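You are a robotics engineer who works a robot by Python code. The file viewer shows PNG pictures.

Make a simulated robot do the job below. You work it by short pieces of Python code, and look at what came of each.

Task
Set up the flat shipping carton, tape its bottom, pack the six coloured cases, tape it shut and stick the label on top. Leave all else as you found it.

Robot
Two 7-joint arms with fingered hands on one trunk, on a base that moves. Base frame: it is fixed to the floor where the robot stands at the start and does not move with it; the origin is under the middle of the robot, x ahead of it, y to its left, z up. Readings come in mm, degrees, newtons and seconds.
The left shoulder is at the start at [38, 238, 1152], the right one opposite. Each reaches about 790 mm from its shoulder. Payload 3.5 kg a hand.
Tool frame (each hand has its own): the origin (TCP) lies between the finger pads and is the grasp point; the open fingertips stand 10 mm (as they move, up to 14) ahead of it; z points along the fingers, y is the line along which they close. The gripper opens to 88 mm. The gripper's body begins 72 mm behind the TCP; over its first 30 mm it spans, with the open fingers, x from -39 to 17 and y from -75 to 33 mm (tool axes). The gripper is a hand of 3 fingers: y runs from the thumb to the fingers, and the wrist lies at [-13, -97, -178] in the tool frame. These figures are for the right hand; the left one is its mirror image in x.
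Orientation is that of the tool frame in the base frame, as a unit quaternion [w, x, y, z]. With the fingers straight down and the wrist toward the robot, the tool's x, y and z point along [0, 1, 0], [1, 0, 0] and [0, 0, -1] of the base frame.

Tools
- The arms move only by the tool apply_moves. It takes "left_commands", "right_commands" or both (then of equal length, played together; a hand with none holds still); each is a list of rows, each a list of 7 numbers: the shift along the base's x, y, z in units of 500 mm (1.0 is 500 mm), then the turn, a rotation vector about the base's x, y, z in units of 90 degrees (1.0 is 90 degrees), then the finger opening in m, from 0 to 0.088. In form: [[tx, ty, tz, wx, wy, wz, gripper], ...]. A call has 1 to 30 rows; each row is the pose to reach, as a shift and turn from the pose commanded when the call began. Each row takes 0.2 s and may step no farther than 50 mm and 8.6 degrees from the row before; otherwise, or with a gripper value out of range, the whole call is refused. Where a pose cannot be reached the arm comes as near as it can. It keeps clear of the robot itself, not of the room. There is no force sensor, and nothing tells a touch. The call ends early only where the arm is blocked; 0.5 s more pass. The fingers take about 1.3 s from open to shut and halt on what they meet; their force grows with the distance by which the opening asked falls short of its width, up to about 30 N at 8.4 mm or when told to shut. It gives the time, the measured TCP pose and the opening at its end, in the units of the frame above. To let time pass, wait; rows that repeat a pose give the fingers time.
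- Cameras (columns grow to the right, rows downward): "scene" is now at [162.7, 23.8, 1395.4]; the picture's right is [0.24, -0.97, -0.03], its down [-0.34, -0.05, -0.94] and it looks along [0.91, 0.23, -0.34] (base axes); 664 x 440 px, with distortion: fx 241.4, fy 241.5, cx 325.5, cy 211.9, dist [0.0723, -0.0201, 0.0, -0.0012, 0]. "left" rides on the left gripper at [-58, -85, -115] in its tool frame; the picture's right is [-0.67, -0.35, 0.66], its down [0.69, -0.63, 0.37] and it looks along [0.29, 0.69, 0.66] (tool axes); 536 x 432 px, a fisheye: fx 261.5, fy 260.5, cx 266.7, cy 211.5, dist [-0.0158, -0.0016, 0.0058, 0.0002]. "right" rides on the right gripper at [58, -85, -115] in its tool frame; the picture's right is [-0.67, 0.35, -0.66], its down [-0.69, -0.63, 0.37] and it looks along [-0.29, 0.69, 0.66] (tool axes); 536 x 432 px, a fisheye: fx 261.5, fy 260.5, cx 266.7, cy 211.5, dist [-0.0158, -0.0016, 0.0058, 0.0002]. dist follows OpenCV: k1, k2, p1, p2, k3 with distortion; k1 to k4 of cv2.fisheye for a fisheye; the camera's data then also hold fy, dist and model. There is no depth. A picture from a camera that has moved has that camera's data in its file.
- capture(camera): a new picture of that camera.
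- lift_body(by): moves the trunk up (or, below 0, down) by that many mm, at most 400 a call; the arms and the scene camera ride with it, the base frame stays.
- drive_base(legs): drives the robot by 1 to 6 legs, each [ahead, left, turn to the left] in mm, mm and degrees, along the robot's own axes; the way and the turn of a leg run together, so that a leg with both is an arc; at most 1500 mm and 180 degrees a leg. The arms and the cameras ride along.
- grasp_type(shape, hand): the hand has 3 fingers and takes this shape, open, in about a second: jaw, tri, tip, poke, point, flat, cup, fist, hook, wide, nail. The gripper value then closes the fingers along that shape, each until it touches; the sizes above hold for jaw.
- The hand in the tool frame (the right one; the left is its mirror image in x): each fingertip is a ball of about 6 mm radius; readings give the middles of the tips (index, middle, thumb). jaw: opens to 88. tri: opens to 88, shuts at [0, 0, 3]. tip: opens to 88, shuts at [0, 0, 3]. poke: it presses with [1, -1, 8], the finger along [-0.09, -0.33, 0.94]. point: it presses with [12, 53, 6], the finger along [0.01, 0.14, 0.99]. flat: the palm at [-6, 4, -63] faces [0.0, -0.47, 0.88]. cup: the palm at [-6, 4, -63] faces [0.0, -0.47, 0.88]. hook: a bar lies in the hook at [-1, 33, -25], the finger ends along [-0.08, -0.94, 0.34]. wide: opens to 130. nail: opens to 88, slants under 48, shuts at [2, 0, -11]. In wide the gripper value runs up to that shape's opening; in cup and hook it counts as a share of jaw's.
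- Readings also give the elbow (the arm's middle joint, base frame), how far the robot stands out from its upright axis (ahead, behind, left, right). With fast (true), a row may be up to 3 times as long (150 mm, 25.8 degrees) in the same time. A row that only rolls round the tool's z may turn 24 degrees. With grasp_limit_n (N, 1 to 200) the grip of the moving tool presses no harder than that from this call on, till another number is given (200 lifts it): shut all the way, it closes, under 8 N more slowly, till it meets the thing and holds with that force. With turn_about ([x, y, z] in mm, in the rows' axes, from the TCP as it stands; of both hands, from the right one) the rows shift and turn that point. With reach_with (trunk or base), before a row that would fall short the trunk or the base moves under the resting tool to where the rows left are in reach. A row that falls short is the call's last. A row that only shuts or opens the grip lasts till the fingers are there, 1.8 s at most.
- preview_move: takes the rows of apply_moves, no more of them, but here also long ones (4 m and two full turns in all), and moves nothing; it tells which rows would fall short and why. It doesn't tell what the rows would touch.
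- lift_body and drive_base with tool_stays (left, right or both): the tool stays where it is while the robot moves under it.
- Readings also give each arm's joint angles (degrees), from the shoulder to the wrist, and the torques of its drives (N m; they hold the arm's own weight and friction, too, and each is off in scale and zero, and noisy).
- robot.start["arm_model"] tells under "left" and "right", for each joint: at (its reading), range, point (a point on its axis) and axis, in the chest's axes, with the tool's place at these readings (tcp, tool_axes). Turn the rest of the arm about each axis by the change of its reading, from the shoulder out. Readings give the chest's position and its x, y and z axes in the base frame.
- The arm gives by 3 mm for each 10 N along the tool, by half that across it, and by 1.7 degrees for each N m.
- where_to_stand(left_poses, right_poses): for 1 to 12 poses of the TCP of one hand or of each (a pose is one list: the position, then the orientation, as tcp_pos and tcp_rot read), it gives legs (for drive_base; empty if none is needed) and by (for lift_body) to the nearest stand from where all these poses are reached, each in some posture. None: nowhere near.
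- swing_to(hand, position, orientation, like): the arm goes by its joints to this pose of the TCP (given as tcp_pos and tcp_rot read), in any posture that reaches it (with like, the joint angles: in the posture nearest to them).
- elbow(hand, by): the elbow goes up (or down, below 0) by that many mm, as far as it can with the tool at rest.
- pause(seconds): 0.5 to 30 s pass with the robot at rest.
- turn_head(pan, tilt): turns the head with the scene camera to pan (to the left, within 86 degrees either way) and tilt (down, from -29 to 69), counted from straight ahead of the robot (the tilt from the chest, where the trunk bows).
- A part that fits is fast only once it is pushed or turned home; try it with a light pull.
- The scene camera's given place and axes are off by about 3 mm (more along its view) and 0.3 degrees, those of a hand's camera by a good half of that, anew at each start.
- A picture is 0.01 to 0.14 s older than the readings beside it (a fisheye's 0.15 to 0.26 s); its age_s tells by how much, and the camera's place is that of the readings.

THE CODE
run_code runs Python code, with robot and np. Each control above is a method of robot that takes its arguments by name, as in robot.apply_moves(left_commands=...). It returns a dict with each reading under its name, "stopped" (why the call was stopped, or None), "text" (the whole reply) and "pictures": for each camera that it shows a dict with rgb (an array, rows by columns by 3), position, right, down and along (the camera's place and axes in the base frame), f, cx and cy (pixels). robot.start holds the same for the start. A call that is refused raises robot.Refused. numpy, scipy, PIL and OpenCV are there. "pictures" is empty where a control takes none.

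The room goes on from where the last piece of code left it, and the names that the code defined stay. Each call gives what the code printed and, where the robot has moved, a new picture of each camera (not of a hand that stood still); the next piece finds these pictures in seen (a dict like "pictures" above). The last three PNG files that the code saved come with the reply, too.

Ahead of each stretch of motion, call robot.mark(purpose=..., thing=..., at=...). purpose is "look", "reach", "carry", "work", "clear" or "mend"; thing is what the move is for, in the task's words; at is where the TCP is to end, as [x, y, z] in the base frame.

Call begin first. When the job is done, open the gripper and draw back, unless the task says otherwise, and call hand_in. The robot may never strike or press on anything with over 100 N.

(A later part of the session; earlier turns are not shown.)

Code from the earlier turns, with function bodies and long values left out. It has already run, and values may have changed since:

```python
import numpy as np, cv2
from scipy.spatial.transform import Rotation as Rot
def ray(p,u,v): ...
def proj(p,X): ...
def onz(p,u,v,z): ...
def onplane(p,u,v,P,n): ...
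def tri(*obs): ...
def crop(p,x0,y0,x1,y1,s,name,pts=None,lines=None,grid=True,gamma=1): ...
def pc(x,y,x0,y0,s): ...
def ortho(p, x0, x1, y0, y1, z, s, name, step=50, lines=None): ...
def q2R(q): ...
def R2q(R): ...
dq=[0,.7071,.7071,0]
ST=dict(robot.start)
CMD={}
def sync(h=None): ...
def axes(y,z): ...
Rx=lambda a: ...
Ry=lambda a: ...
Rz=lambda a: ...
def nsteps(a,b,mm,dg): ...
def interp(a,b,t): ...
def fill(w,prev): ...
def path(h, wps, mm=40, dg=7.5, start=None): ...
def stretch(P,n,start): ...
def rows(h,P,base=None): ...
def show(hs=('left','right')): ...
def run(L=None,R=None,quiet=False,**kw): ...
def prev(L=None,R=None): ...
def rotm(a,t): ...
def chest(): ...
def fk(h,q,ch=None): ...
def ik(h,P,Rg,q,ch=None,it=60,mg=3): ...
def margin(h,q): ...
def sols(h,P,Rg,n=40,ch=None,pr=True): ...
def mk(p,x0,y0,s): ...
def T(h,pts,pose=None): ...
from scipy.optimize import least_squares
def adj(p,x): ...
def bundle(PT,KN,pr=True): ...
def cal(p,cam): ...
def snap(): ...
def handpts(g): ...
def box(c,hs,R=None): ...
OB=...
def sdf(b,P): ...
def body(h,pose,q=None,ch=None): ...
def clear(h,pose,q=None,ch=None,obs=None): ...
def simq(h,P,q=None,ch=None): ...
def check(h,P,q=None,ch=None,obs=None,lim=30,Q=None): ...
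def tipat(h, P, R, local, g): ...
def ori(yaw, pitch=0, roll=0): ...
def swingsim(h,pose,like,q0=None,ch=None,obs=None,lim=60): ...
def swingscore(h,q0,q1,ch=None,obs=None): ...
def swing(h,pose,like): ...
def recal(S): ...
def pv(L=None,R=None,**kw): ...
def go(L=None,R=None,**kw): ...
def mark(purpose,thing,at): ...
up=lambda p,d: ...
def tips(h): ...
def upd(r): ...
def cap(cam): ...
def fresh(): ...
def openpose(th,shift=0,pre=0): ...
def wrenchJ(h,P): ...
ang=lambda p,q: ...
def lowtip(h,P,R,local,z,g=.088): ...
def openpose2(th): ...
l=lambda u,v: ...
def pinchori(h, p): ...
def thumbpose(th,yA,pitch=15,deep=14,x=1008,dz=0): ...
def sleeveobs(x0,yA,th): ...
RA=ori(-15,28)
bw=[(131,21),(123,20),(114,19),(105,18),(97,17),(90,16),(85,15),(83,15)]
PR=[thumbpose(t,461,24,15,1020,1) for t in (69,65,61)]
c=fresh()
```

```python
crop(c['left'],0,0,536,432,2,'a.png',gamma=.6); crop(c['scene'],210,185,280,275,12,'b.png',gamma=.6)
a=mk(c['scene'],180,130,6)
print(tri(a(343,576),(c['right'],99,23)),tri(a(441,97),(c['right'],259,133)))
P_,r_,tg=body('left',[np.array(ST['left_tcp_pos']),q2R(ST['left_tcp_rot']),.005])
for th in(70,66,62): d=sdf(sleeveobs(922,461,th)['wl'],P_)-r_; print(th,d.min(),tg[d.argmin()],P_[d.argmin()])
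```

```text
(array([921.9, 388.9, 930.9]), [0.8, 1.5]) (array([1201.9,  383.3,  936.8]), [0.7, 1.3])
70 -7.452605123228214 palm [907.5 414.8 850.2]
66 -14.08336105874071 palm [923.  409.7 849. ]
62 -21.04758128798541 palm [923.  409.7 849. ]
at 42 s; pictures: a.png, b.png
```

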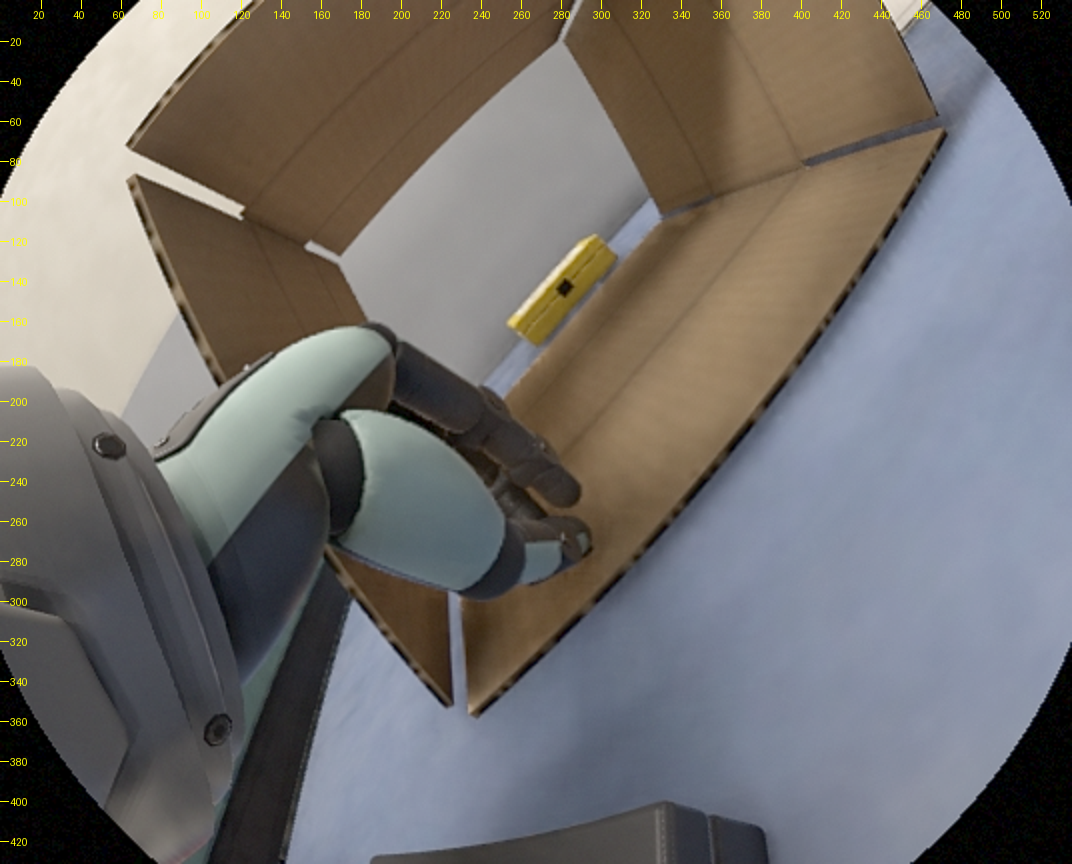

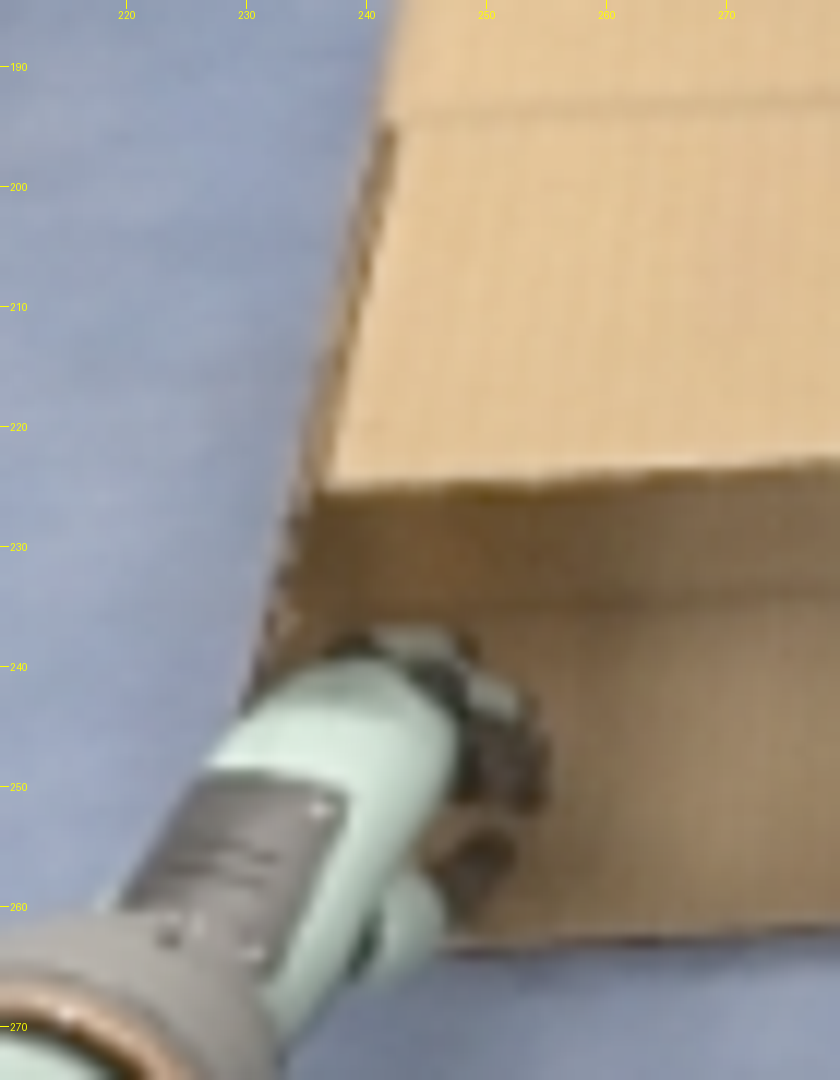

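```python
a=mk(c['scene'],180,130,6); l=mk(c['left'],0,0,2)
fb=tri(a(885,757),l(938,117)); print(fb, onz(*a(1058,541),927))
ob=dict(OB); ob.pop('sleeve'); ob.update(sleeveobs(920,461,67))
PRq=pinchori('right',40)
pin=[np.array([950,153,868.]),PRq,.06]
tz=PRq.apply([0,0,1])
pre=[pin[0]-tz*58+[0,-10,0],PRq,.066]
w1=[np.array([985,132,962.]),Ry(-8)*ori(62,14),.075]
w2=[np.array([900,135,950.]),Ry(-32)*ori(82,3),.066]
P=path('right',[w1,w2,pre,pin+[20]]); Q=check('right',P,obs=ob)
for k in('wr','top'): print(k,[round(clear('right',p,obs=ob)[k][0]) for p in P])
print(pv(R=P))
```

```text
(array([925.4, 191.7, 764.8]), [0.5, 1.7]) [920.5 130.4 927. ]
right n 13 ik err 0.001 @ 10 margin 10 qend [ 76.  60. -94. 121.   9. -39.  36.]
  clear: {'wr': (8, 'thumb', 12), 'top': (-1, 'palm', 12)}
wr [17, 28, 28, 28, 27, 28, 33, 27, 26, 27, 21, 16, 8]
top [18, 29, 29, 24, 20, 15, 18, 4, 1, 11, 10, 8, -1]
every row is in reach
right fingertips at the last pose, as now bent (base frame): [[949.0, 201.0, 862.0], [958.0, 202.0, 873.0], [951.0, 103.0, 867.0]]
at 42 s; pictures: scene
```

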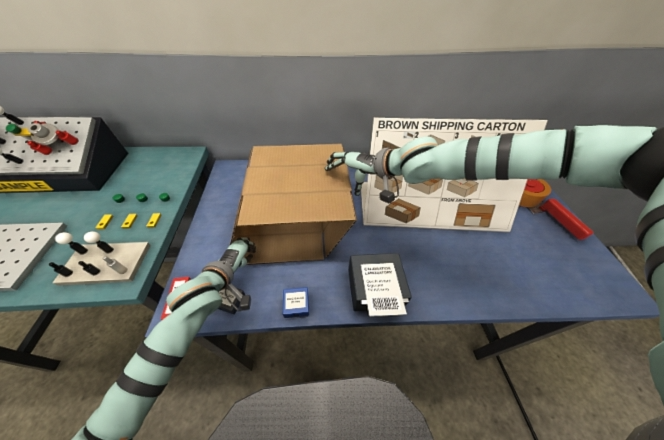

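```python
pin=[np.array([953,157,857.]),PRq,.06]
pre=[np.array([897,146,900.]),PRq,.066]
w2=[np.array([888,135,948.]),Ry(-34)*ori(84,3),.066]
P=path('right',[w1,w2,pre,pin+[20]]); Q=check('right',P,obs=ob)
for k in('wr','top'): print(k,[round(clear('right',p,obs=ob)[k][0]) for p in P])
mark('reach','short flap of the carton',pin[0])
r=go(R=P); print(ST['right_joint torques'],ST['right_fingertips'])
```

```text
right n 14 ik err 0.001 @ 13 margin 8 qend [ 75.  58. -94. 118.   8. -39.  36.]
  clear: {'disp': (27, 'cam', 13), 'wr': (5, 'palm', 13), 'top': (2, 'palm', 13)}
wr [17, 28, 28, 28, 27, 30, 39, 33, 31, 30, 25, 20, 15, 5]
top [18, 29, 28, 23, 18, 16, 23, 13, 12, 21, 19, 16, 10, 2]
right pos [951.3 155.9 857.6] err [-1.7 -1.1  0.6] [-0.2  0.  -0.2] w 60.6 q [ 76.2  58.8 -95.4 119.7   6.6 -39.8  37.8] elbow [ 763.1 -189.3 1114.9]
base [454.9, 233.8, 0.7] chest [468.0, 233.4, 1148.0] t 45.3
[13.76, 3.12, 5.19, 1.1, -0.03, -0.02, 0.01] [[4.6, 37.0, 3.4], [-8.9, 35.7, 3.2], [-0.2, -35.6, 3.7]]
at 45 s; pictures: scene, right
```

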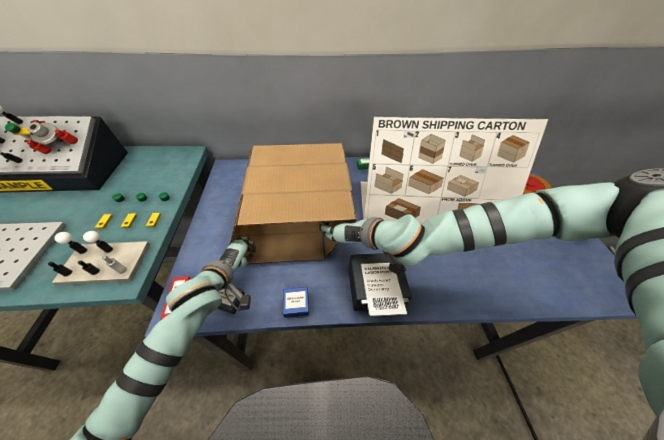

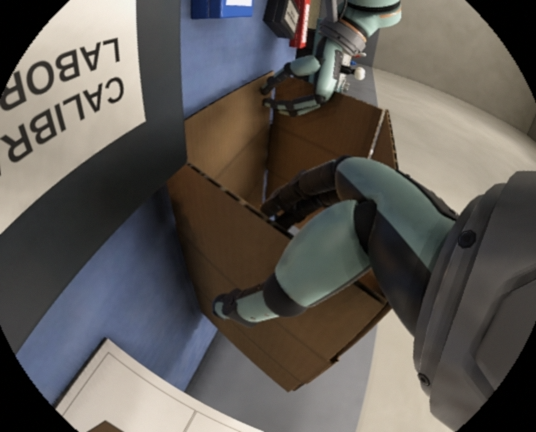

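```python
P=[[np.array([953,y,z]),PRq,g] for y,z,g in((157,857,.04),(160,858,.02),(166,860,.006),(175,862,0),(186,863.5,0),(194,864,0),(198,864,0),(198,864,0))]
mark('work','short flap of the carton',P[-1][0])
r=go(R=P,grasp_limit_n=12); print(ST['right_joint torques'],ST['right_fingertips'])
c=fresh(); crop(c['scene'],180,130,400,280,6,'a.png',gamma=.8)
```

```text
right pos [953.  198.4 863. ] err [ 0.   0.4 -1. ] [-0.2 -0.1 -0.2] w 6.0 q [ 79.7  51.6 -95.9 117.7  12.  -45.6  39.5] elbow [ 784.8 -154.  1113.6]
base [455.0, 233.8, 0.7] chest [468.1, 233.5, 1147.8] t 48.0
[13.68, 3.23, 5.0, 1.48, -0.17, 0.19, 0.06] [[3.8, -2.4, 2.5], [-8.6, 3.7, 1.9], [-0.4, -16.1, 2.0]]
at 48 s; pictures: scene, right, a.png
```

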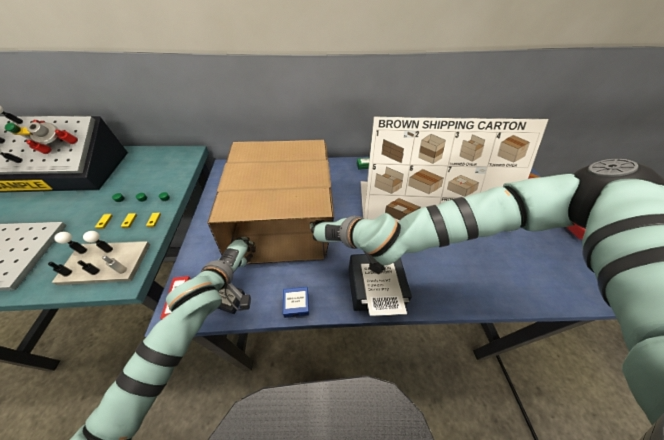

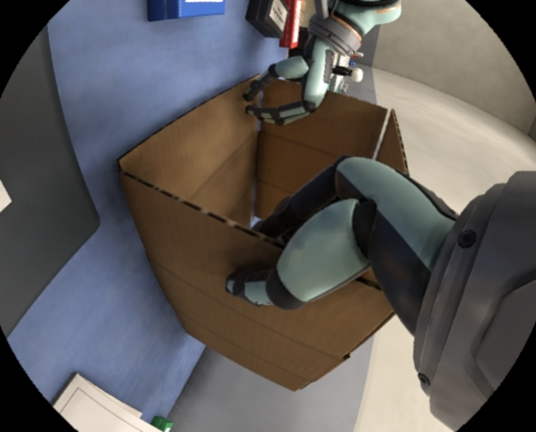

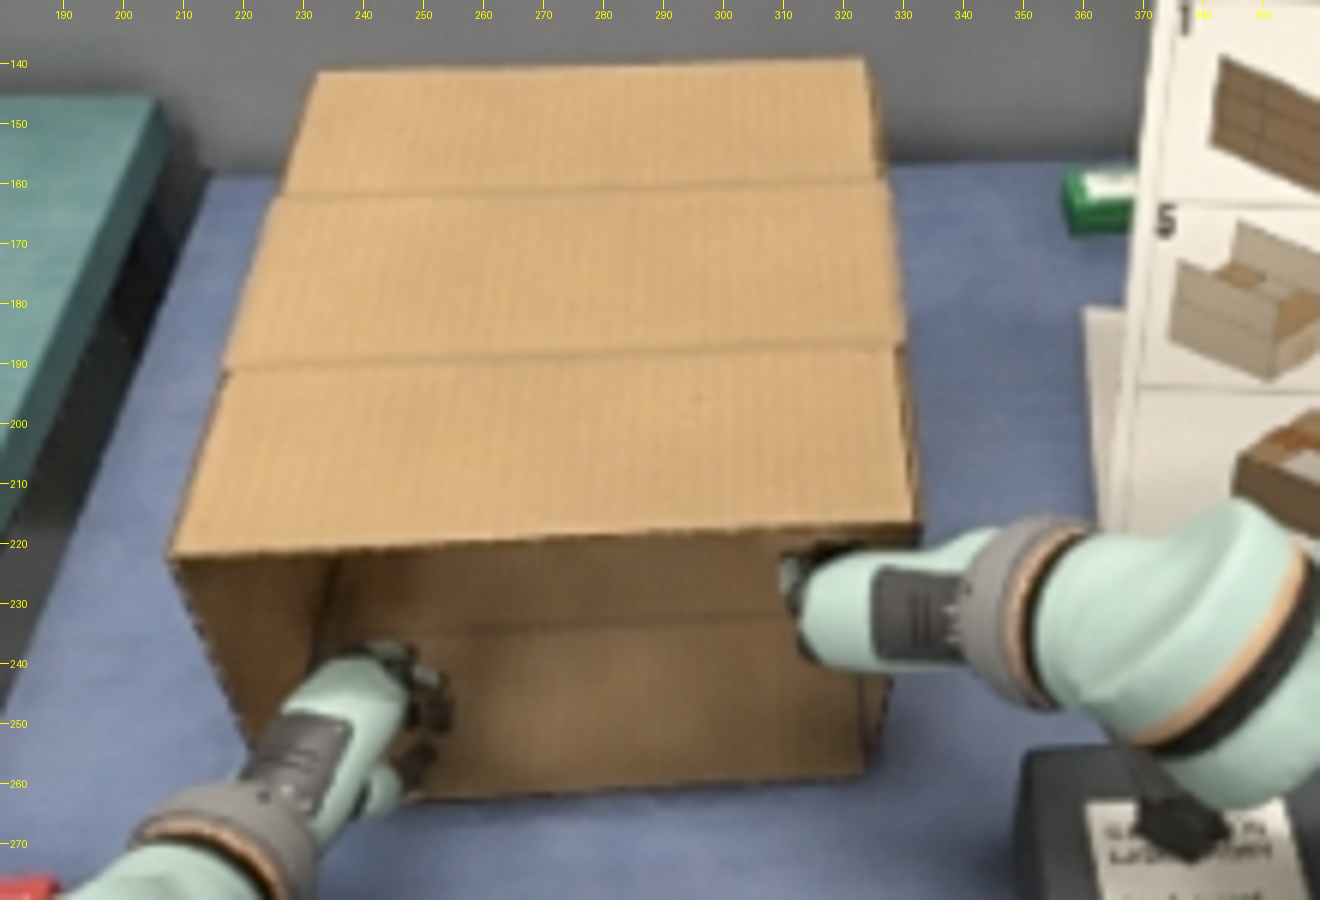

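```python
ob=dict(OB); ob.pop('sleeve'); ob.update(sleeveobs(920,461,90))
PLq=pinchori('left',40)
pinL=[np.array([955,464,863.]),PLq,.055]
preL=[np.array([897,468,908.]),PLq,.06]
w0=[np.array([930,398,795.]),RA,.006]
w1=[np.array([884,425,868.]),Ry(-22)*ori(-50,14),.03]
P=path('left',[w0+[15],w1,preL,pinL+[20]]); Q=check('left',P,obs=ob)
for k in('wl','top'): print(k,[round(clear('left',p,obs=ob)[k][0]) for p in P])
print(pv(L=P))
```

```text
left n 18 ik err 0.001 @ 1 margin 13 qend [ 46.  78. -64. 116.  46. -12. -29.]
  clear: {'table': (9, 'thumb', 0), 'wl': (-4, 'palm', 17), 'top': (5, 'palm', 17)}
wl [20, 23, 24, 25, 29, 35, 41, 37, 33, 31, 30, 29, 27, 25, 21, 22, 9, -4]
top [63, 52, 40, 31, 27, 28, 29, 27, 26, 26, 26, 26, 26, 26, 23, 21, 11, 5]
every row is in reach
left fingertips at the last pose, as now bent (base frame): [[954.0, 456.0, 857.0], [963.0, 456.0, 868.0], [957.0, 472.0, 862.0]]
at 48 s; pictures: scene
```

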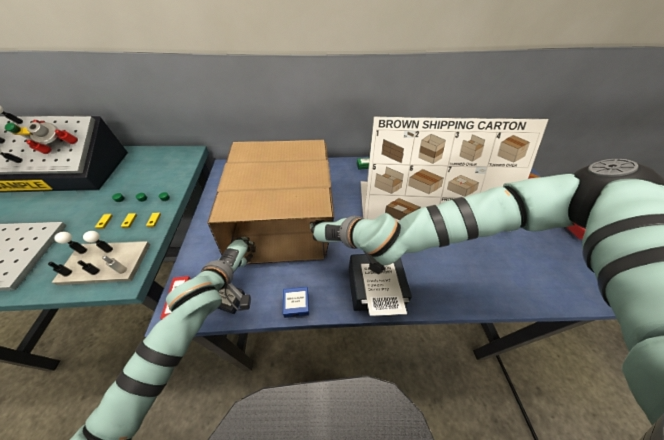

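```python
PL=[CMD['left']]+path('left',[w0+[15],w1,preL]); pr=[np.array([953,207,862.5]),PRq,0]
PR=[pr]*len(PL)
mark('reach','short flap of the carton',pinL[0])
r=go(PL,PR); print(ST['right_joint torques'],ST['left_joint torques'],ST['right_fingertips'])
c=fresh(); crop(c['scene'],180,130,400,280,6,'a.png',gamma=.8)
```

```text
left pos [897.5 467.7 907.6] err [ 0.5 -0.3 -0.4] [-0.3  0.2 -0.1] w 60.1 q [ 34.2  89.  -50.3 132.2  41.6 -17.1 -19.2] elbow [ 591.5  767.8 1138. ]
right pos [952.9 209.  863.1] err [-0.1  2.   0.6] [-0.2  0.  -0.4] w 0.2 q [ 79.8  50.  -95.6 117.3  13.  -47.1  39.6] elbow [ 791.3 -145.8 1114.8]
base [454.9, 233.8, 0.7] chest [469.7, 234.8, 1148.7] t 52.2
[12.25, 3.15, 3.41, 0.74, 0.14, 0.07, 0.13] [6.18, 7.89, 4.61, 1.06, -0.05, 0.2, -0.01] [[3.8, -2.4, 2.5], [-8.8, -0.9, 0.3], [0.3, -12.6, 2.5]]
at 52 s; pictures: scene, right, left, a.png
```

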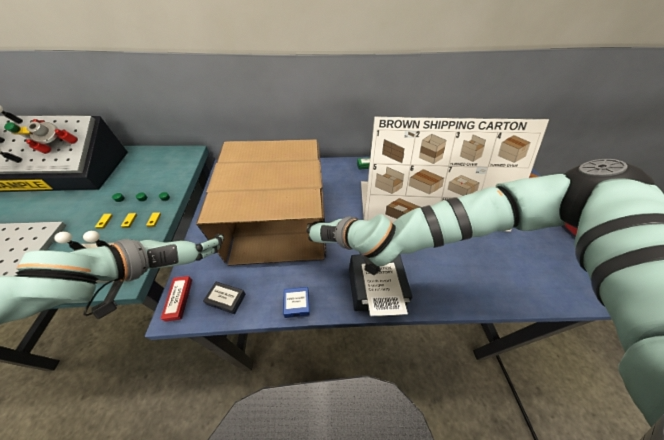

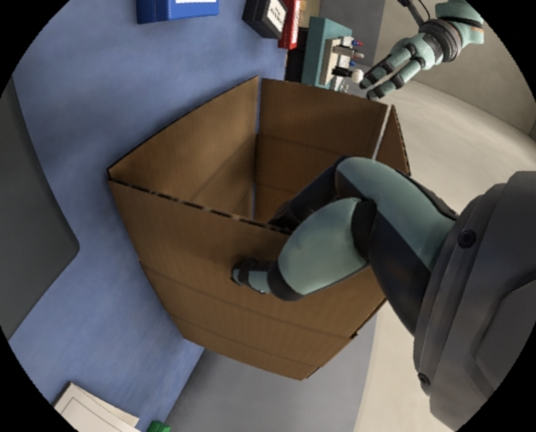

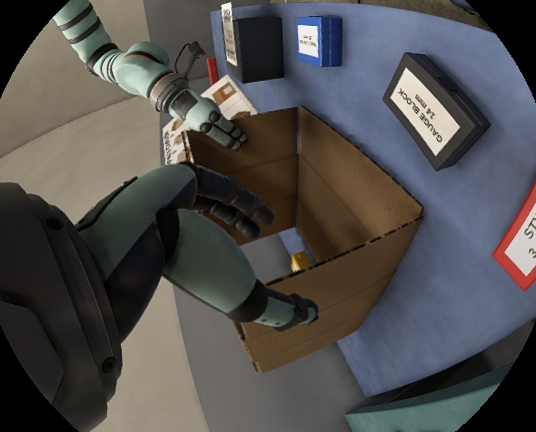

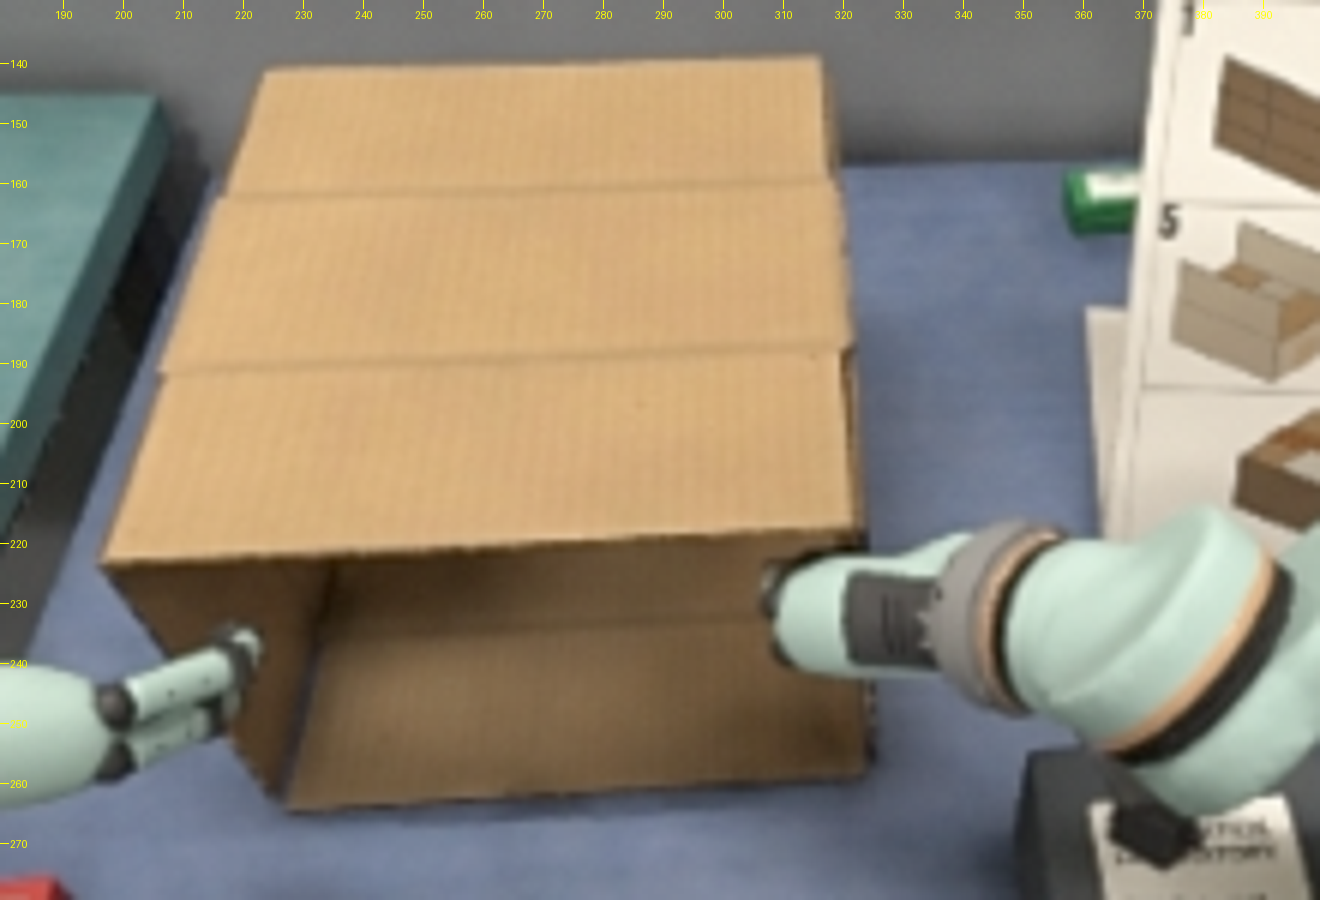

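```python
a=mk(c['scene'],180,130,6)
b0=tri(a(272,798),(c['left'],421,219)); b1=tri(a(103,567),(c['left'],258,371)); print(b0,b1)
yf=(b0[0][1]+b1[0][1])/2; print(yf)
pinL=[np.array([956,yf-3,863.]),PLq,.045]
P=path('left',[pinL+[22]])+[[pinL[0],PLq,0]]
mark('reach','short flap of the carton',pinL[0])
r=go(L=P,grasp_limit_n=12); print(ST['left_joint torques'],ST['left_fingertips'],ST['right_fingertips'])
```

```text
(array([925.3, 462.6, 766.5]), [0.0, 0.1]) (array([944.8, 497.5, 926.9]), [11.1, 30.2])
480.0489966715299
left pos [955.9 476.4 861.9] err [-0.1 -0.6 -1.1] [-0.2  0.5 -0.2] w 10.3 q [ 47.7  80.9 -66.6 116.   47.5  -8.8 -31.4] elbow [ 638.   748.7 1114.4]
base [455.0, 233.8, 0.7] chest [469.2, 235.0, 1148.1] t 56.0
[8.5, 8.63, 5.1, 0.5, -0.07, 0.23, 0.0] [[-5.1, 13.4, 2.0], [9.1, 13.6, 2.6], [-0.7, 1.9, 0.0]] [[3.8, -2.4, 2.5], [-8.8, -0.9, 0.3], [0.3, -12.6, 2.5]]
at 56 s; pictures: scene, left
```

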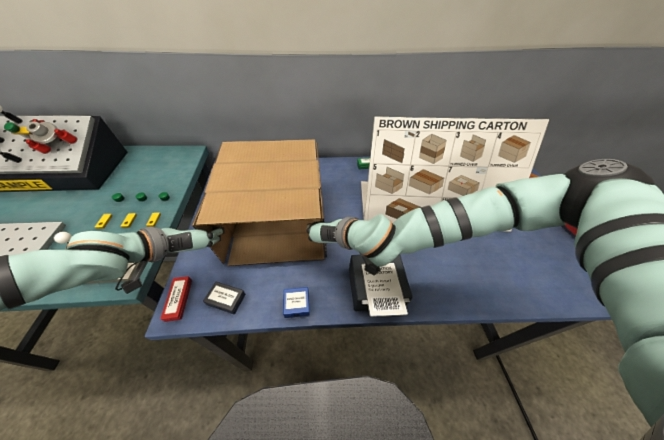

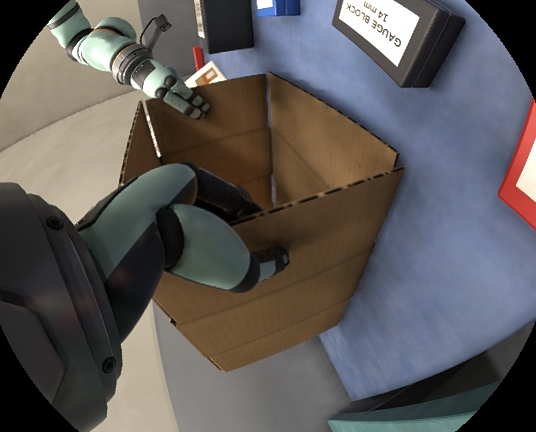

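```python
c=snap(); print(c['scene']['position'],[onz(c['scene'],365,378,z) for z in(1250,1150,1000,760)])
for P_ in([1380,290,790],[1450,290,790],[1500,290,800]):
    print(P_,robot.where_to_stand(left_poses=[P_+dq])['text'])
def chs(dx=0,dy=0,dz=0):
    t,R=chest(); return t+[dx,dy,dz],R
def turnpose(p,x,z,yl=474,yr=209): return [np.array([x,yl,z]),pinchori('left',p),0],[np.array([x,yr,z]),pinchori('right',p),0]
for xe in(900,930):
  S=np.linspace(0,1,15)[1:]
  PP=[turnpose(40+90*s,955+(xe-955)*s,761+max(246*np.sin(np.radians(90*s))+101*np.cos(np.radians(90*s)),266 if s>.75 else 0)+10) for s in S]
  PL=[p[0] for p in PP];PR=[p[1] for p in PP]
  ob={k:v for k,v in OB.items() if k!='sleeve'}
  QL=check('left',PL,obs=ob);QR=check('right',PR,obs=ob); print(pv(PL,PR))
print(QL[::2].round(),QR[::2].round())
```

```text
[ 597.   228.6 1347.9] [array([ 606.3,  213.8, 1250. ]), array([ 615.8,  198.7, 1150. ]), array([ 630.,  176., 1000.]), array([652.8, 139.7, 760. ])]
[1380, 290, 790] legs: [[150.0, -75.0, 0.0], [0.0, 0.0, -30.0]]
by: -100.0
[1450, 290, 790] legs: [[150.0, 0.0, 0.0], [0.0, 0.0, -60.0]]
by: -100.0
[1500, 290, 800] legs: [[150.0, 0.0, 0.0], [0.0, 0.0, -60.0]]
by: -100.0
left n 14 ik err 0.432 @ 13 margin 3 qend [  52.   51.  -13.   73.  161. -143.   24.]
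  clear: {}
right n 14 ik err 0.001 @ 4 margin 3 qend [ 128.   30. -143.   72.   -2.   93.   81.]
  clear: {}
every row is in reach
left fingertips at the last pose, as now bent (base frame): [[895.0, 461.0, 1039.0], [905.0, 460.0, 1029.0], [899.0, 473.0, 1038.0]]
right fingertips at the last pose, as now bent (base frame): [[896.0, 207.0, 1038.0], [906.0, 208.0, 1031.0], [899.0, 196.0, 1035.0]]
left n 14 ik err 0.408 @ 13 margin 3 qend [  60.   47.  -17.   61.  161. -149.   22.]
  clear: {}
right n 14 ik err 0.001 @ 5 margin 3 qend [ 124.   27. -143.   60.   -5.  102.   80.]
  clear: {}
every row is in reach
left fingertips at the last pose, as now bent (base frame): [[925.0, 461.0, 1039.0], [935.0, 460.0, 1029.0], [929.0, 473.0, 1038.0]]
right fingertips at the last pose, as now bent (base frame): [[926.0, 207.0, 1038.0], [936.0, 208.0, 1031.0], [929.0, 196.0, 1035.0]]
[[  74.   86.  -91.  118.   68.   -7.  -39.]
 [  93.   87. -101.  115.  126.  -24.  -71.]
 [ 100.   85.  -98.  108.  144.  -46.  -63.]
 [ 104.   81.  -99.   98.  158.  -65.  -54.]
 [  86.   74.  -71.   87.  161.  -92.  -32.]
 [  61.   47.  -13.   77.  161. -149.   20.]
 [  60.   47.  -15.   66.  161. -149.   22.]] [[  90.   52.  -98.  118.   27.  -41.   37.]
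 [ 111.   54. -110.  116.   53.  -24.   26.]
 [ 141.   38. -144.  108.   49.   16.   41.]
 [ 141.   38. -143.   98.   14.   36.   73.]
 [ 139.   35. -144.   88.    7.   57.   77.]
 [ 134.   32. -144.   77.    2.   75.   79.]
 [ 127.   28. -144.   66.   -3.   93.   79.]]
at 56 s; pictures: scene
```

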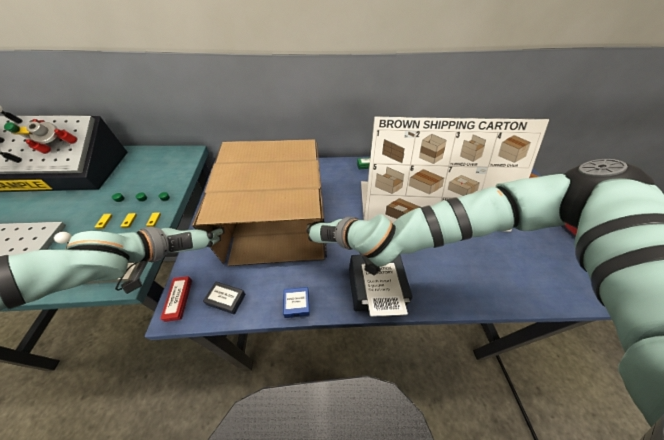

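```python
PP=[turnpose(40,955,z,yl,209) for z,yl in((863,475),(866,474),(878,474),(896,474),(918,474))]
PL=[p[0] for p in PP];PR=[p[1] for p in PP]
mark('carry','flat shipping carton',[1005,340,1005])
r=go(PL,PR,grasp_limit_n=3); print(ST['left_fingertips'],ST['right_fingertips'])
```

```text
left pos [956.2 474.4 916.3] err [ 1.2  0.4 -1.7] [-0.1  0.5 -0.2] w 6.7 q [ 58.6  87.3 -72.1 121.3  56.  -10.4 -31.4] elbow [ 634.2  751.  1160.8]
right pos [956.  208.8 918.4] err [ 1.  -0.2  0.4] [-0.1  0.  -0.3] w 1.0 q [ 88.7  53.6 -96.1 121.8  22.  -47.3  38.9] elbow [ 793.5 -148.7 1162.1]
base [455.0, 233.8, 0.7] chest [468.1, 234.8, 1150.3] t 58.2
[[-4.9, 13.2, 3.4], [10.0, 13.0, 2.8], [-1.7, -0.7, 1.9]] [[4.7, -3.3, 1.4], [-8.9, 0.5, 2.8], [-0.6, -15.4, 2.3]]
at 58 s; pictures: scene, right, left
```

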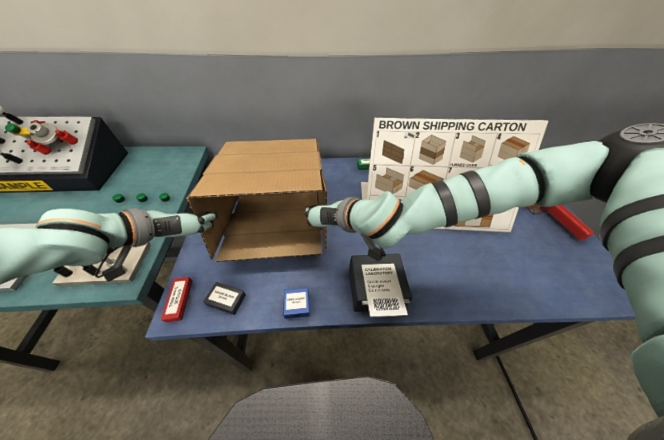

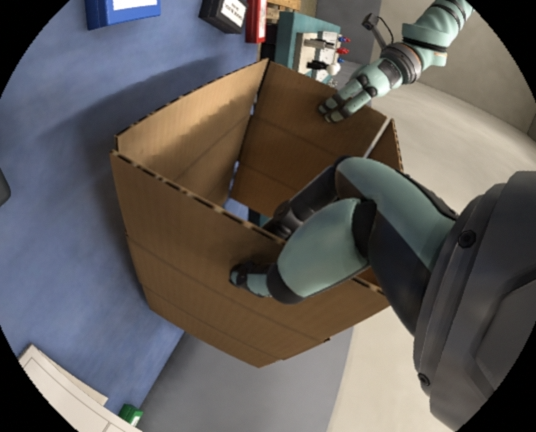

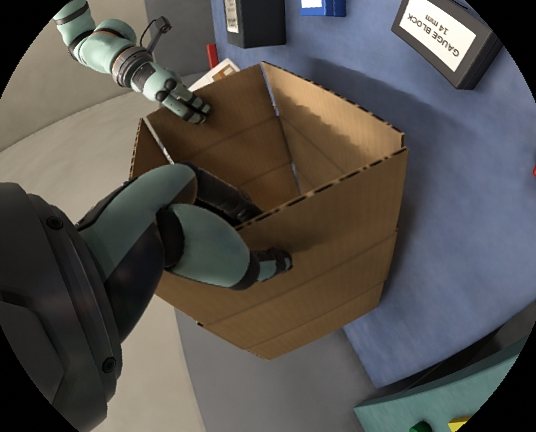

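```python
def lift(by,**kw):
    r=upd(robot.lift_body(by=by,**kw)); 
    if r['stopped']: print(r['text'])
    sync(); show(); return r
r=lift(120); print(ST['chest axes'],ST['left_fingertips'],ST['right_fingertips'])
c=fresh()
```

```text
left pos [ 955.3  474.  1036.5] err [0. 0. 0.] [0. 0. 0.] w 7.0 q [ 68.1  81.7 -89.  113.9  49.4  -4.4 -25.3] elbow [ 632.2  736.5 1299.2]
right pos [ 956.2  208.4 1036.6] err [0. 0. 0.] [0. 0. 0.] w 1.6 q [ 66.5  48.9 -76.5 114.1  34.1 -46.1  12.3] elbow [ 745.3 -159.1 1212.8]
base [454.9, 233.8, 0.7] chest [438.6, 234.6, 1269.9] t 60.2
[[0.9993, 0.0103, -0.0364], [-0.0103, 0.9999, -0.0007], [0.0363, 0.0011, 0.9993]] [[-4.9, 13.2, 3.4], [10.0, 13.0, 2.8], [-1.0, -1.2, 1.3]] [[4.4, -1.4, 1.9], [-8.9, 0.5, 2.8], [-0.6, -15.4, 2.3]]
at 60 s; pictures: scene, right, left
```

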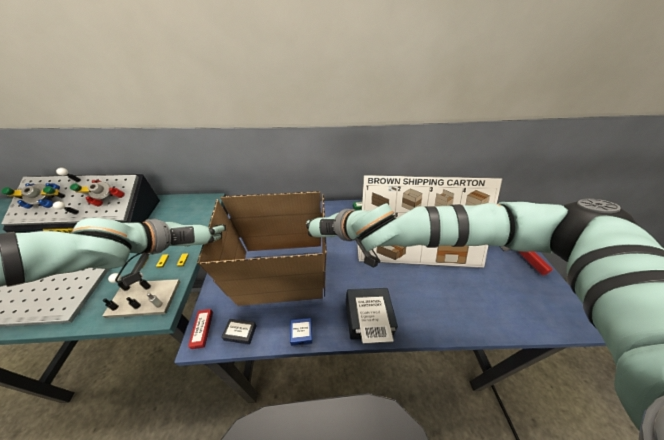

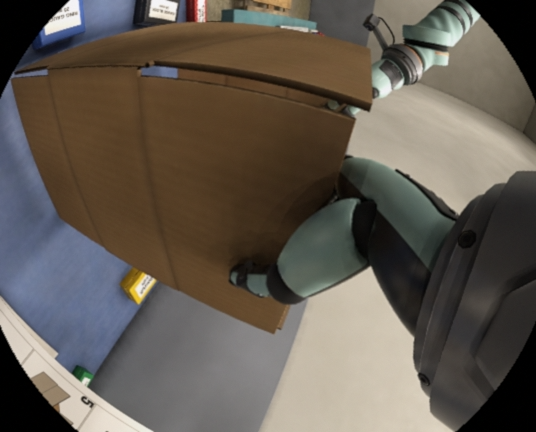

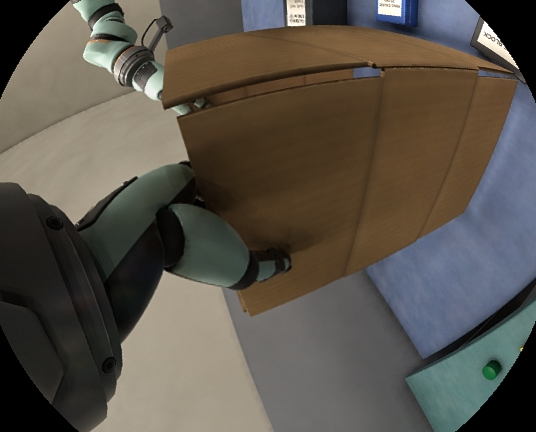

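```python
DIM=dict(L=259.,W=183.,Hl=103.,Hs=97.,Fl=89.,Fs=88.5,sl=3.,ss=5.)
# walls: N(near,long) F(far,long) Lf(left,short) R(right,short); ends u(p)/d(own); flap angle + = folded inward
def cmodel(x,D=DIM):
    c=np.array(x[:3]); R=Rot.from_rotvec(np.radians(x[3:6])); sk=np.radians(x[6]); fa=dict(zip(['Nu','Fu','Lu','Ru','Nd','Fd','Ld','Rd'],np.radians(x[7:15])))
    a=np.array([0,1.,0]); b=np.array([np.cos(sk),np.sin(sk),0]); z=np.array([0,0,1.]); P={}; lines=[]
    for w,cen,e,ln,H,F,s,nin in (('N',-b*D['W']/2,a,D['L'],D['Hl'],D['Fl'],D['sl'],np.array([1.,0,0])),('F',b*D['W']/2,a,D['L'],D['Hl'],D['Fl'],D['sl'],np.array([-1.,0,0])),('L',a*D['L']/2,b,D['W'],D['Hs'],D['Fs'],D['ss'],np.array([b[1],-b[0],0])),('R',-a*D['L']/2,b,D['W'],D['Hs'],D['Fs'],D['ss'],np.array([-b[1],b[0],0]))):
        nm=('r','l') if w in'NF' else('n','f')
        for en,sg in(('u',1),('d',-1)):
            t=fa[w+en]; dv=sg*z*np.cos(t)+nin*np.sin(t)
            for k,s2 in zip(nm,(-1,1)):
                P[w+en+k+'c']=cen+sg*z*H/2+s2*e*(ln/2-s); P[w+en+k]=P[w+en+k+'c']+dv*F; P[w+en+k+'w']=cen+sg*z*H/2+s2*e*ln/2
            lines.append([w+en+nm[0]+'c',w+en+nm[0],w+en+nm[1],w+en+nm[1]+'c',w+en+nm[0]+'c'])
        lines+=[[w+'u'+k+'w',w+'d'+k+'w'] for k in nm]
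    P={k:R.apply(v)+c for k,v in P.items()}
    return P,[[P[k] for k in l] for l in lines]
def cfit(obs,x0,sig=None,dims=False,pr=True):
    sig=np.array(sig if sig is not None else [100]*3+[30]*3+[15]+[3]*8,float); x0=np.array(x0,float); dk=list(DIM); d0=np.array([DIM[k] for k in dk])
    def res(x):
        D=dict(zip(dk,x[15:])) if dims else DIM; P,_=cmodel(x,D)
        r=[(x[:15]-x0)/sig]+[(proj(p,P[n])[0]-[u,v])/(.7 if p['cam']=='scene' else 2.) for n,(p,u,v) in obs]
        if dims: r.append((x[15:]-d0)/2.)
        return np.concatenate(r)
    s=least_squares(res,np.r_[x0,d0] if dims else x0,loss='soft_l1',f_scale=2.)
    if pr:
        print('pos',s.x[:3],'rot',s.x[3:6],'skew',s.x[6].round(1),'flaps',s.x[7:15]); 
        print('res',{n+p['cam'][0]:round(float(np.linalg.norm(proj(p,cmodel(s.x,dict(zip(dk,s.x[15:])) if dims else DIM)[0][n])[0]-[u,v])),1) for n,(p,u,v) in obs})
        if dims: print(dict(zip(dk,s.x[15:].round(1))))
    return s.x[:15]
crop(c['scene'],185,180,345,315,7,'a.png',gamma=.7); crop(c['right'],0,20,400,350,3,'b.png',gamma=.6); crop(c['left'],140,20,536,330,3,'c.png',gamma=.6)
```

```text
at 60 s; pictures: a.png, b.png, c.png
```

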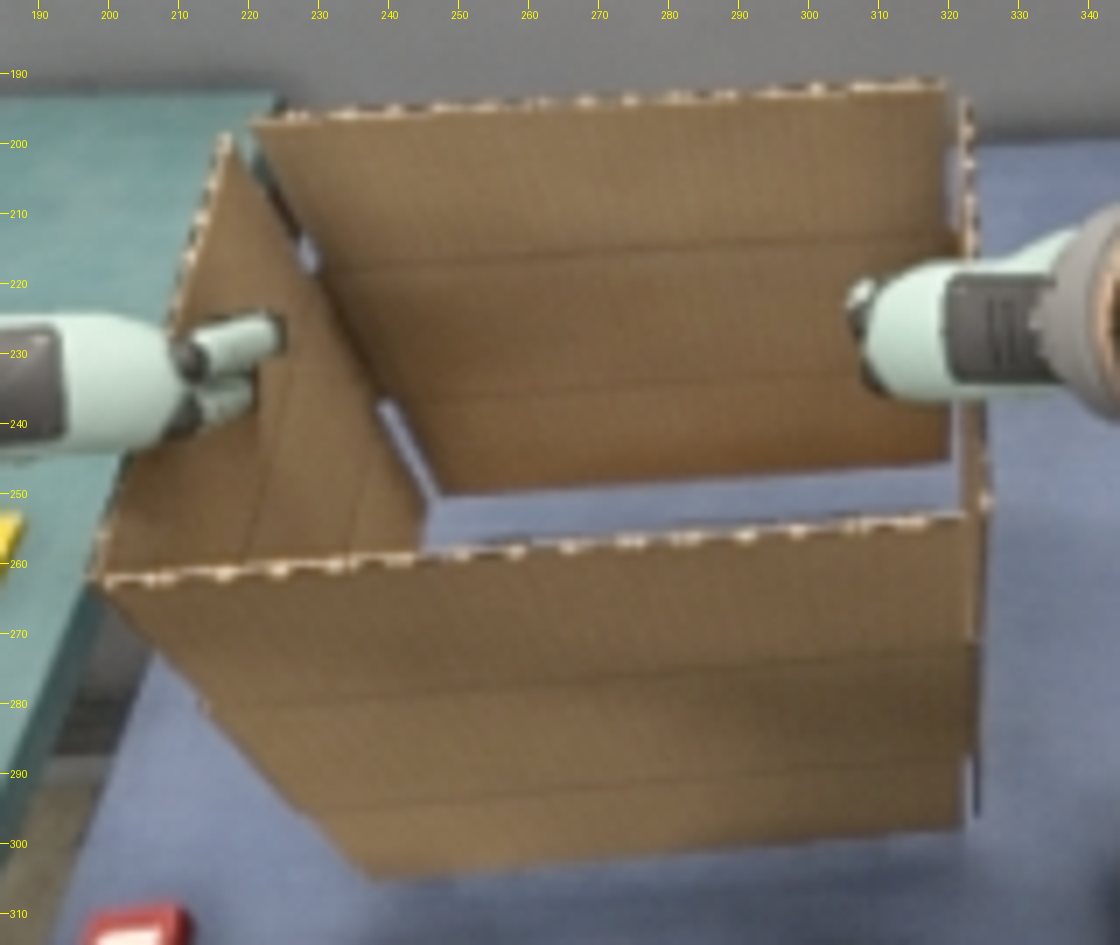

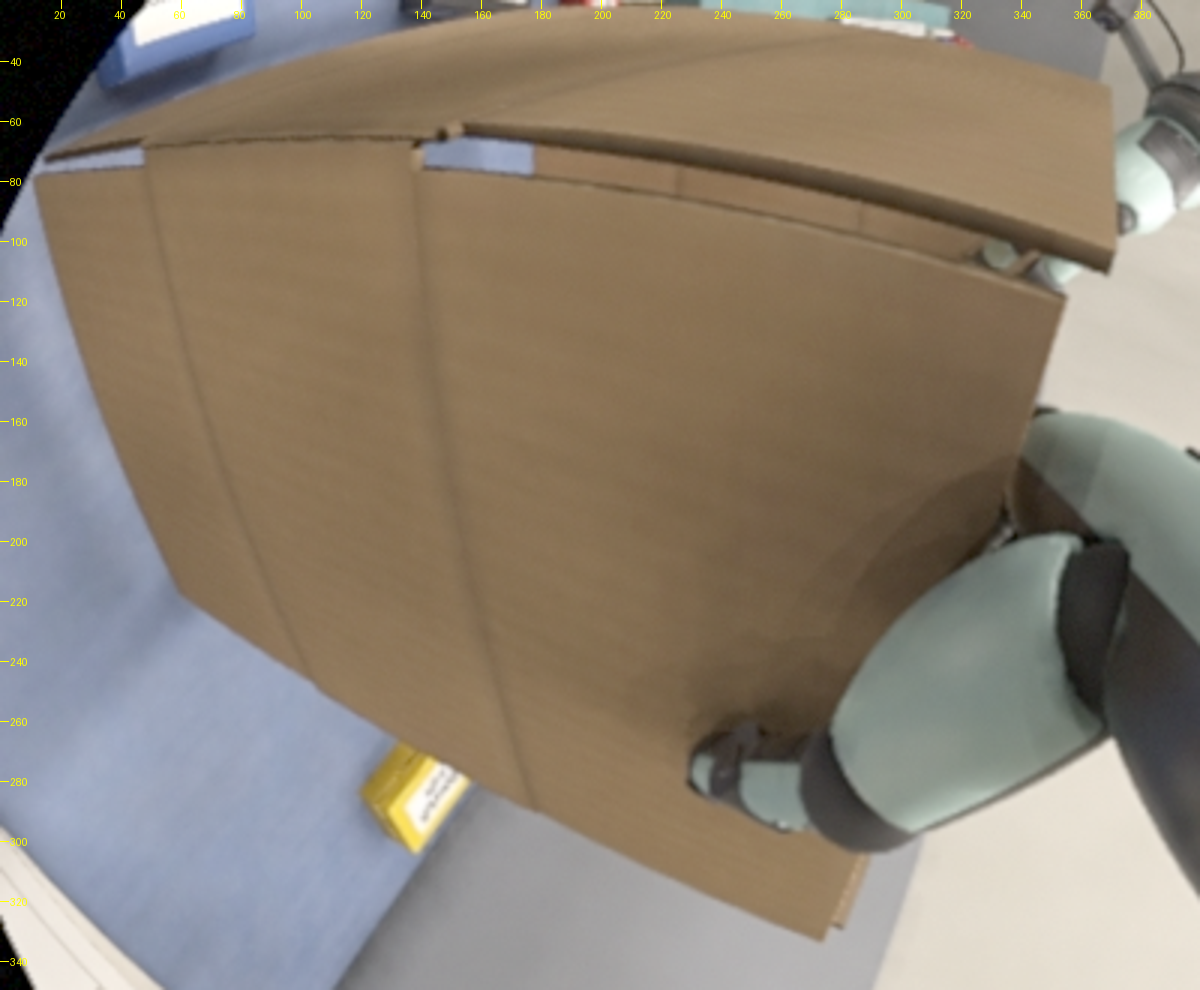

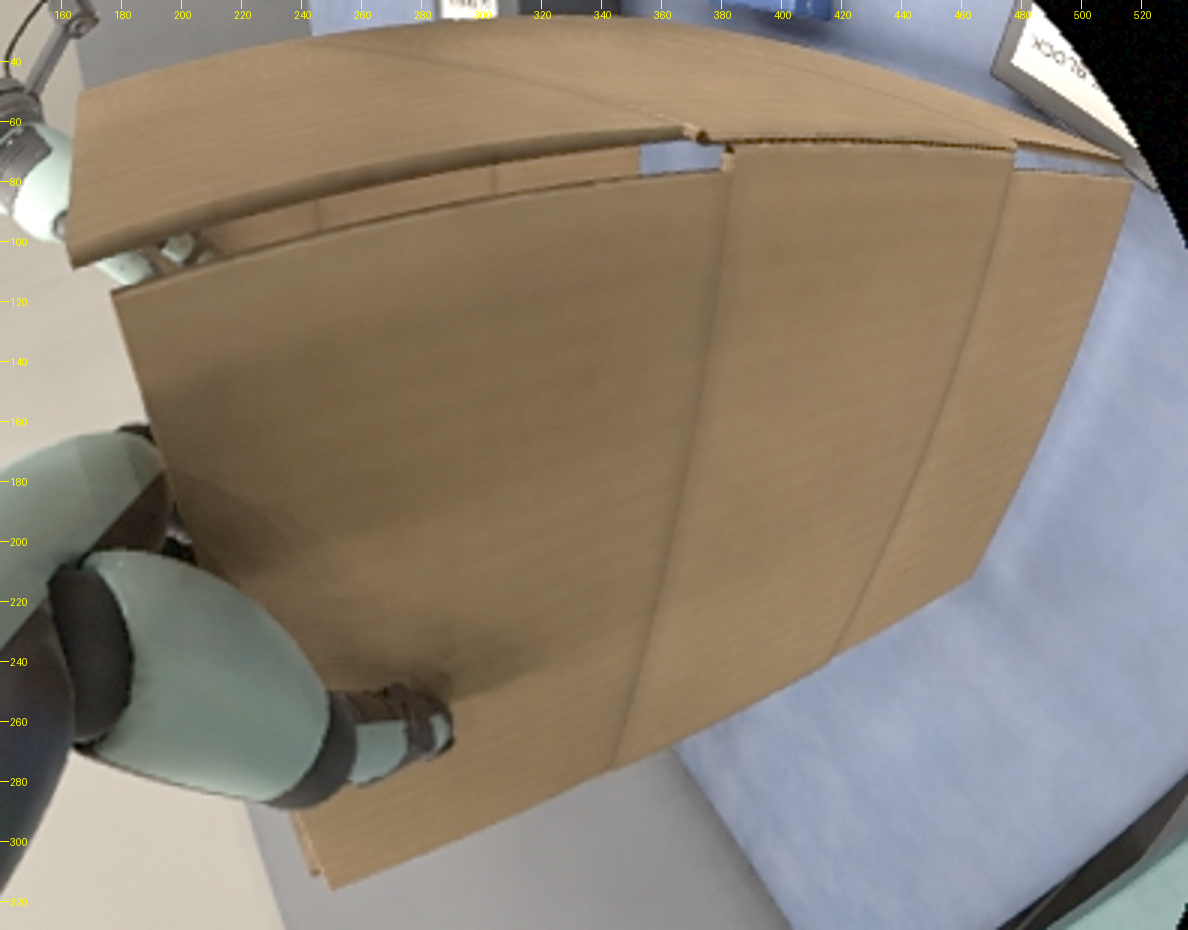

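```python
a=mk(c['scene'],185,180,7); b=mk(c['right'],0,20,3); l=mk(c['left'],140,20,3)
obs=[('Ful',a(252,122)),('Fur',a(946,85)),('Nul',a(103,581)),('Nur',a(964,514)),('Luf',a(226,133)),('Ruf',a(966,96)),('Run',a(988,512)),('Ndl',a(372,883)),('Ndr',a(966,829)),('Fdl',a(441,497)),('Fdr',a(951,461)),('Rdn',a(977,818)),
('Run',b(1066,294)),('Ruf',b(823,941)),('Rdn',b(33,176)),('Rdf',b(178,592)),('Runc',b(422,169)),('Rdnc',b(146,165)),('Rufc',b(535,810)),('Nur',b(1113,262)),('Nul',b(1110,88)),('Ndr',b(46,158)),('Nurc',b(462,129)),
('Lun',l(110,290)),('Luf',l(332,890)),('Ldn',l(1134,181)),('Ldf',l(971,577)),('Lunc',l(722,170)),('Ldnc',l(1013,169)),('Lufc',l(614,769)),('Nul',l(70,258)),('Nur',l(80,93)),('Ndl',l(1122,157)),('Nulc',l(685,131))]
X=cfit(obs,[975,336,935,0,-12,0,0]+[0]*8,dims=True)
```

```text
pos [944.2 334.1 928.3] rot [0.2 1.9 0.1] skew -1.6 flaps [  0.8  -4.1  -3.4  -1.7   5.9 -30.9  -0.4   0. ]
res {'Fuls': 2.6, 'Furs': 1.2, 'Nuls': 6.8, 'Nurs': 5.4, 'Lufs': 3.0, 'Rufs': 3.0, 'Runs': 5.4, 'Ndls': 11.3, 'Ndrs': 10.3, 'Fdls': 0.3, 'Fdrs': 0.8, 'Rdns': 12.8, 'Runr': 0.9, 'Rufr': 2.7, 'Rdnr': 1.6, 'Rdfr': 4.4, 'Runcr': 0.8, 'Rdncr': 1.4, 'Rufcr': 3.2, 'Nurr': 1.5, 'Nulr': 0.8, 'Ndrr': 9.3, 'Nurcr': 0.6, 'Lunl': 1.2, 'Lufl': 3.0, 'Ldnl': 1.5, 'Ldfl': 2.9, 'Luncl': 1.3, 'Ldncl': 1.5, 'Lufcl': 3.0, 'Null': 3.2, 'Nurl': 0.9, 'Ndll': 11.1, 'Nulcl': 0.4}
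{'L': np.float64(261.3), 'W': np.float64(184.5), 'Hl': np.float64(103.2), 'Hs': np.float64(95.7), 'Fl': np.float64(89.6), 'Fs': np.float64(89.7), 'sl': np.float64(5.0), 'ss': np.float64(4.6)}
at 60 s; pictures: none, as the robot has not moved
```

```python
DIM=dict(L=260.,W=184.,Hl=103.,Hs=96.,Fl=89.5,Fs=89.5,sl=4.5,ss=4.7)
X[7:15]=0
c=fresh(); print([c[k]['age_s'] for k in c])
ln=cmodel(X)[1]
crop(c['scene'],185,180,345,315,7,'a.png',gamma=.7,lines=ln); crop(c['right'],0,20,400,350,3,'b.png',gamma=.6,lines=ln)
```

```text
[0.04, 0.236, 0.246]
at 60 s; pictures: a.png, b.png
```

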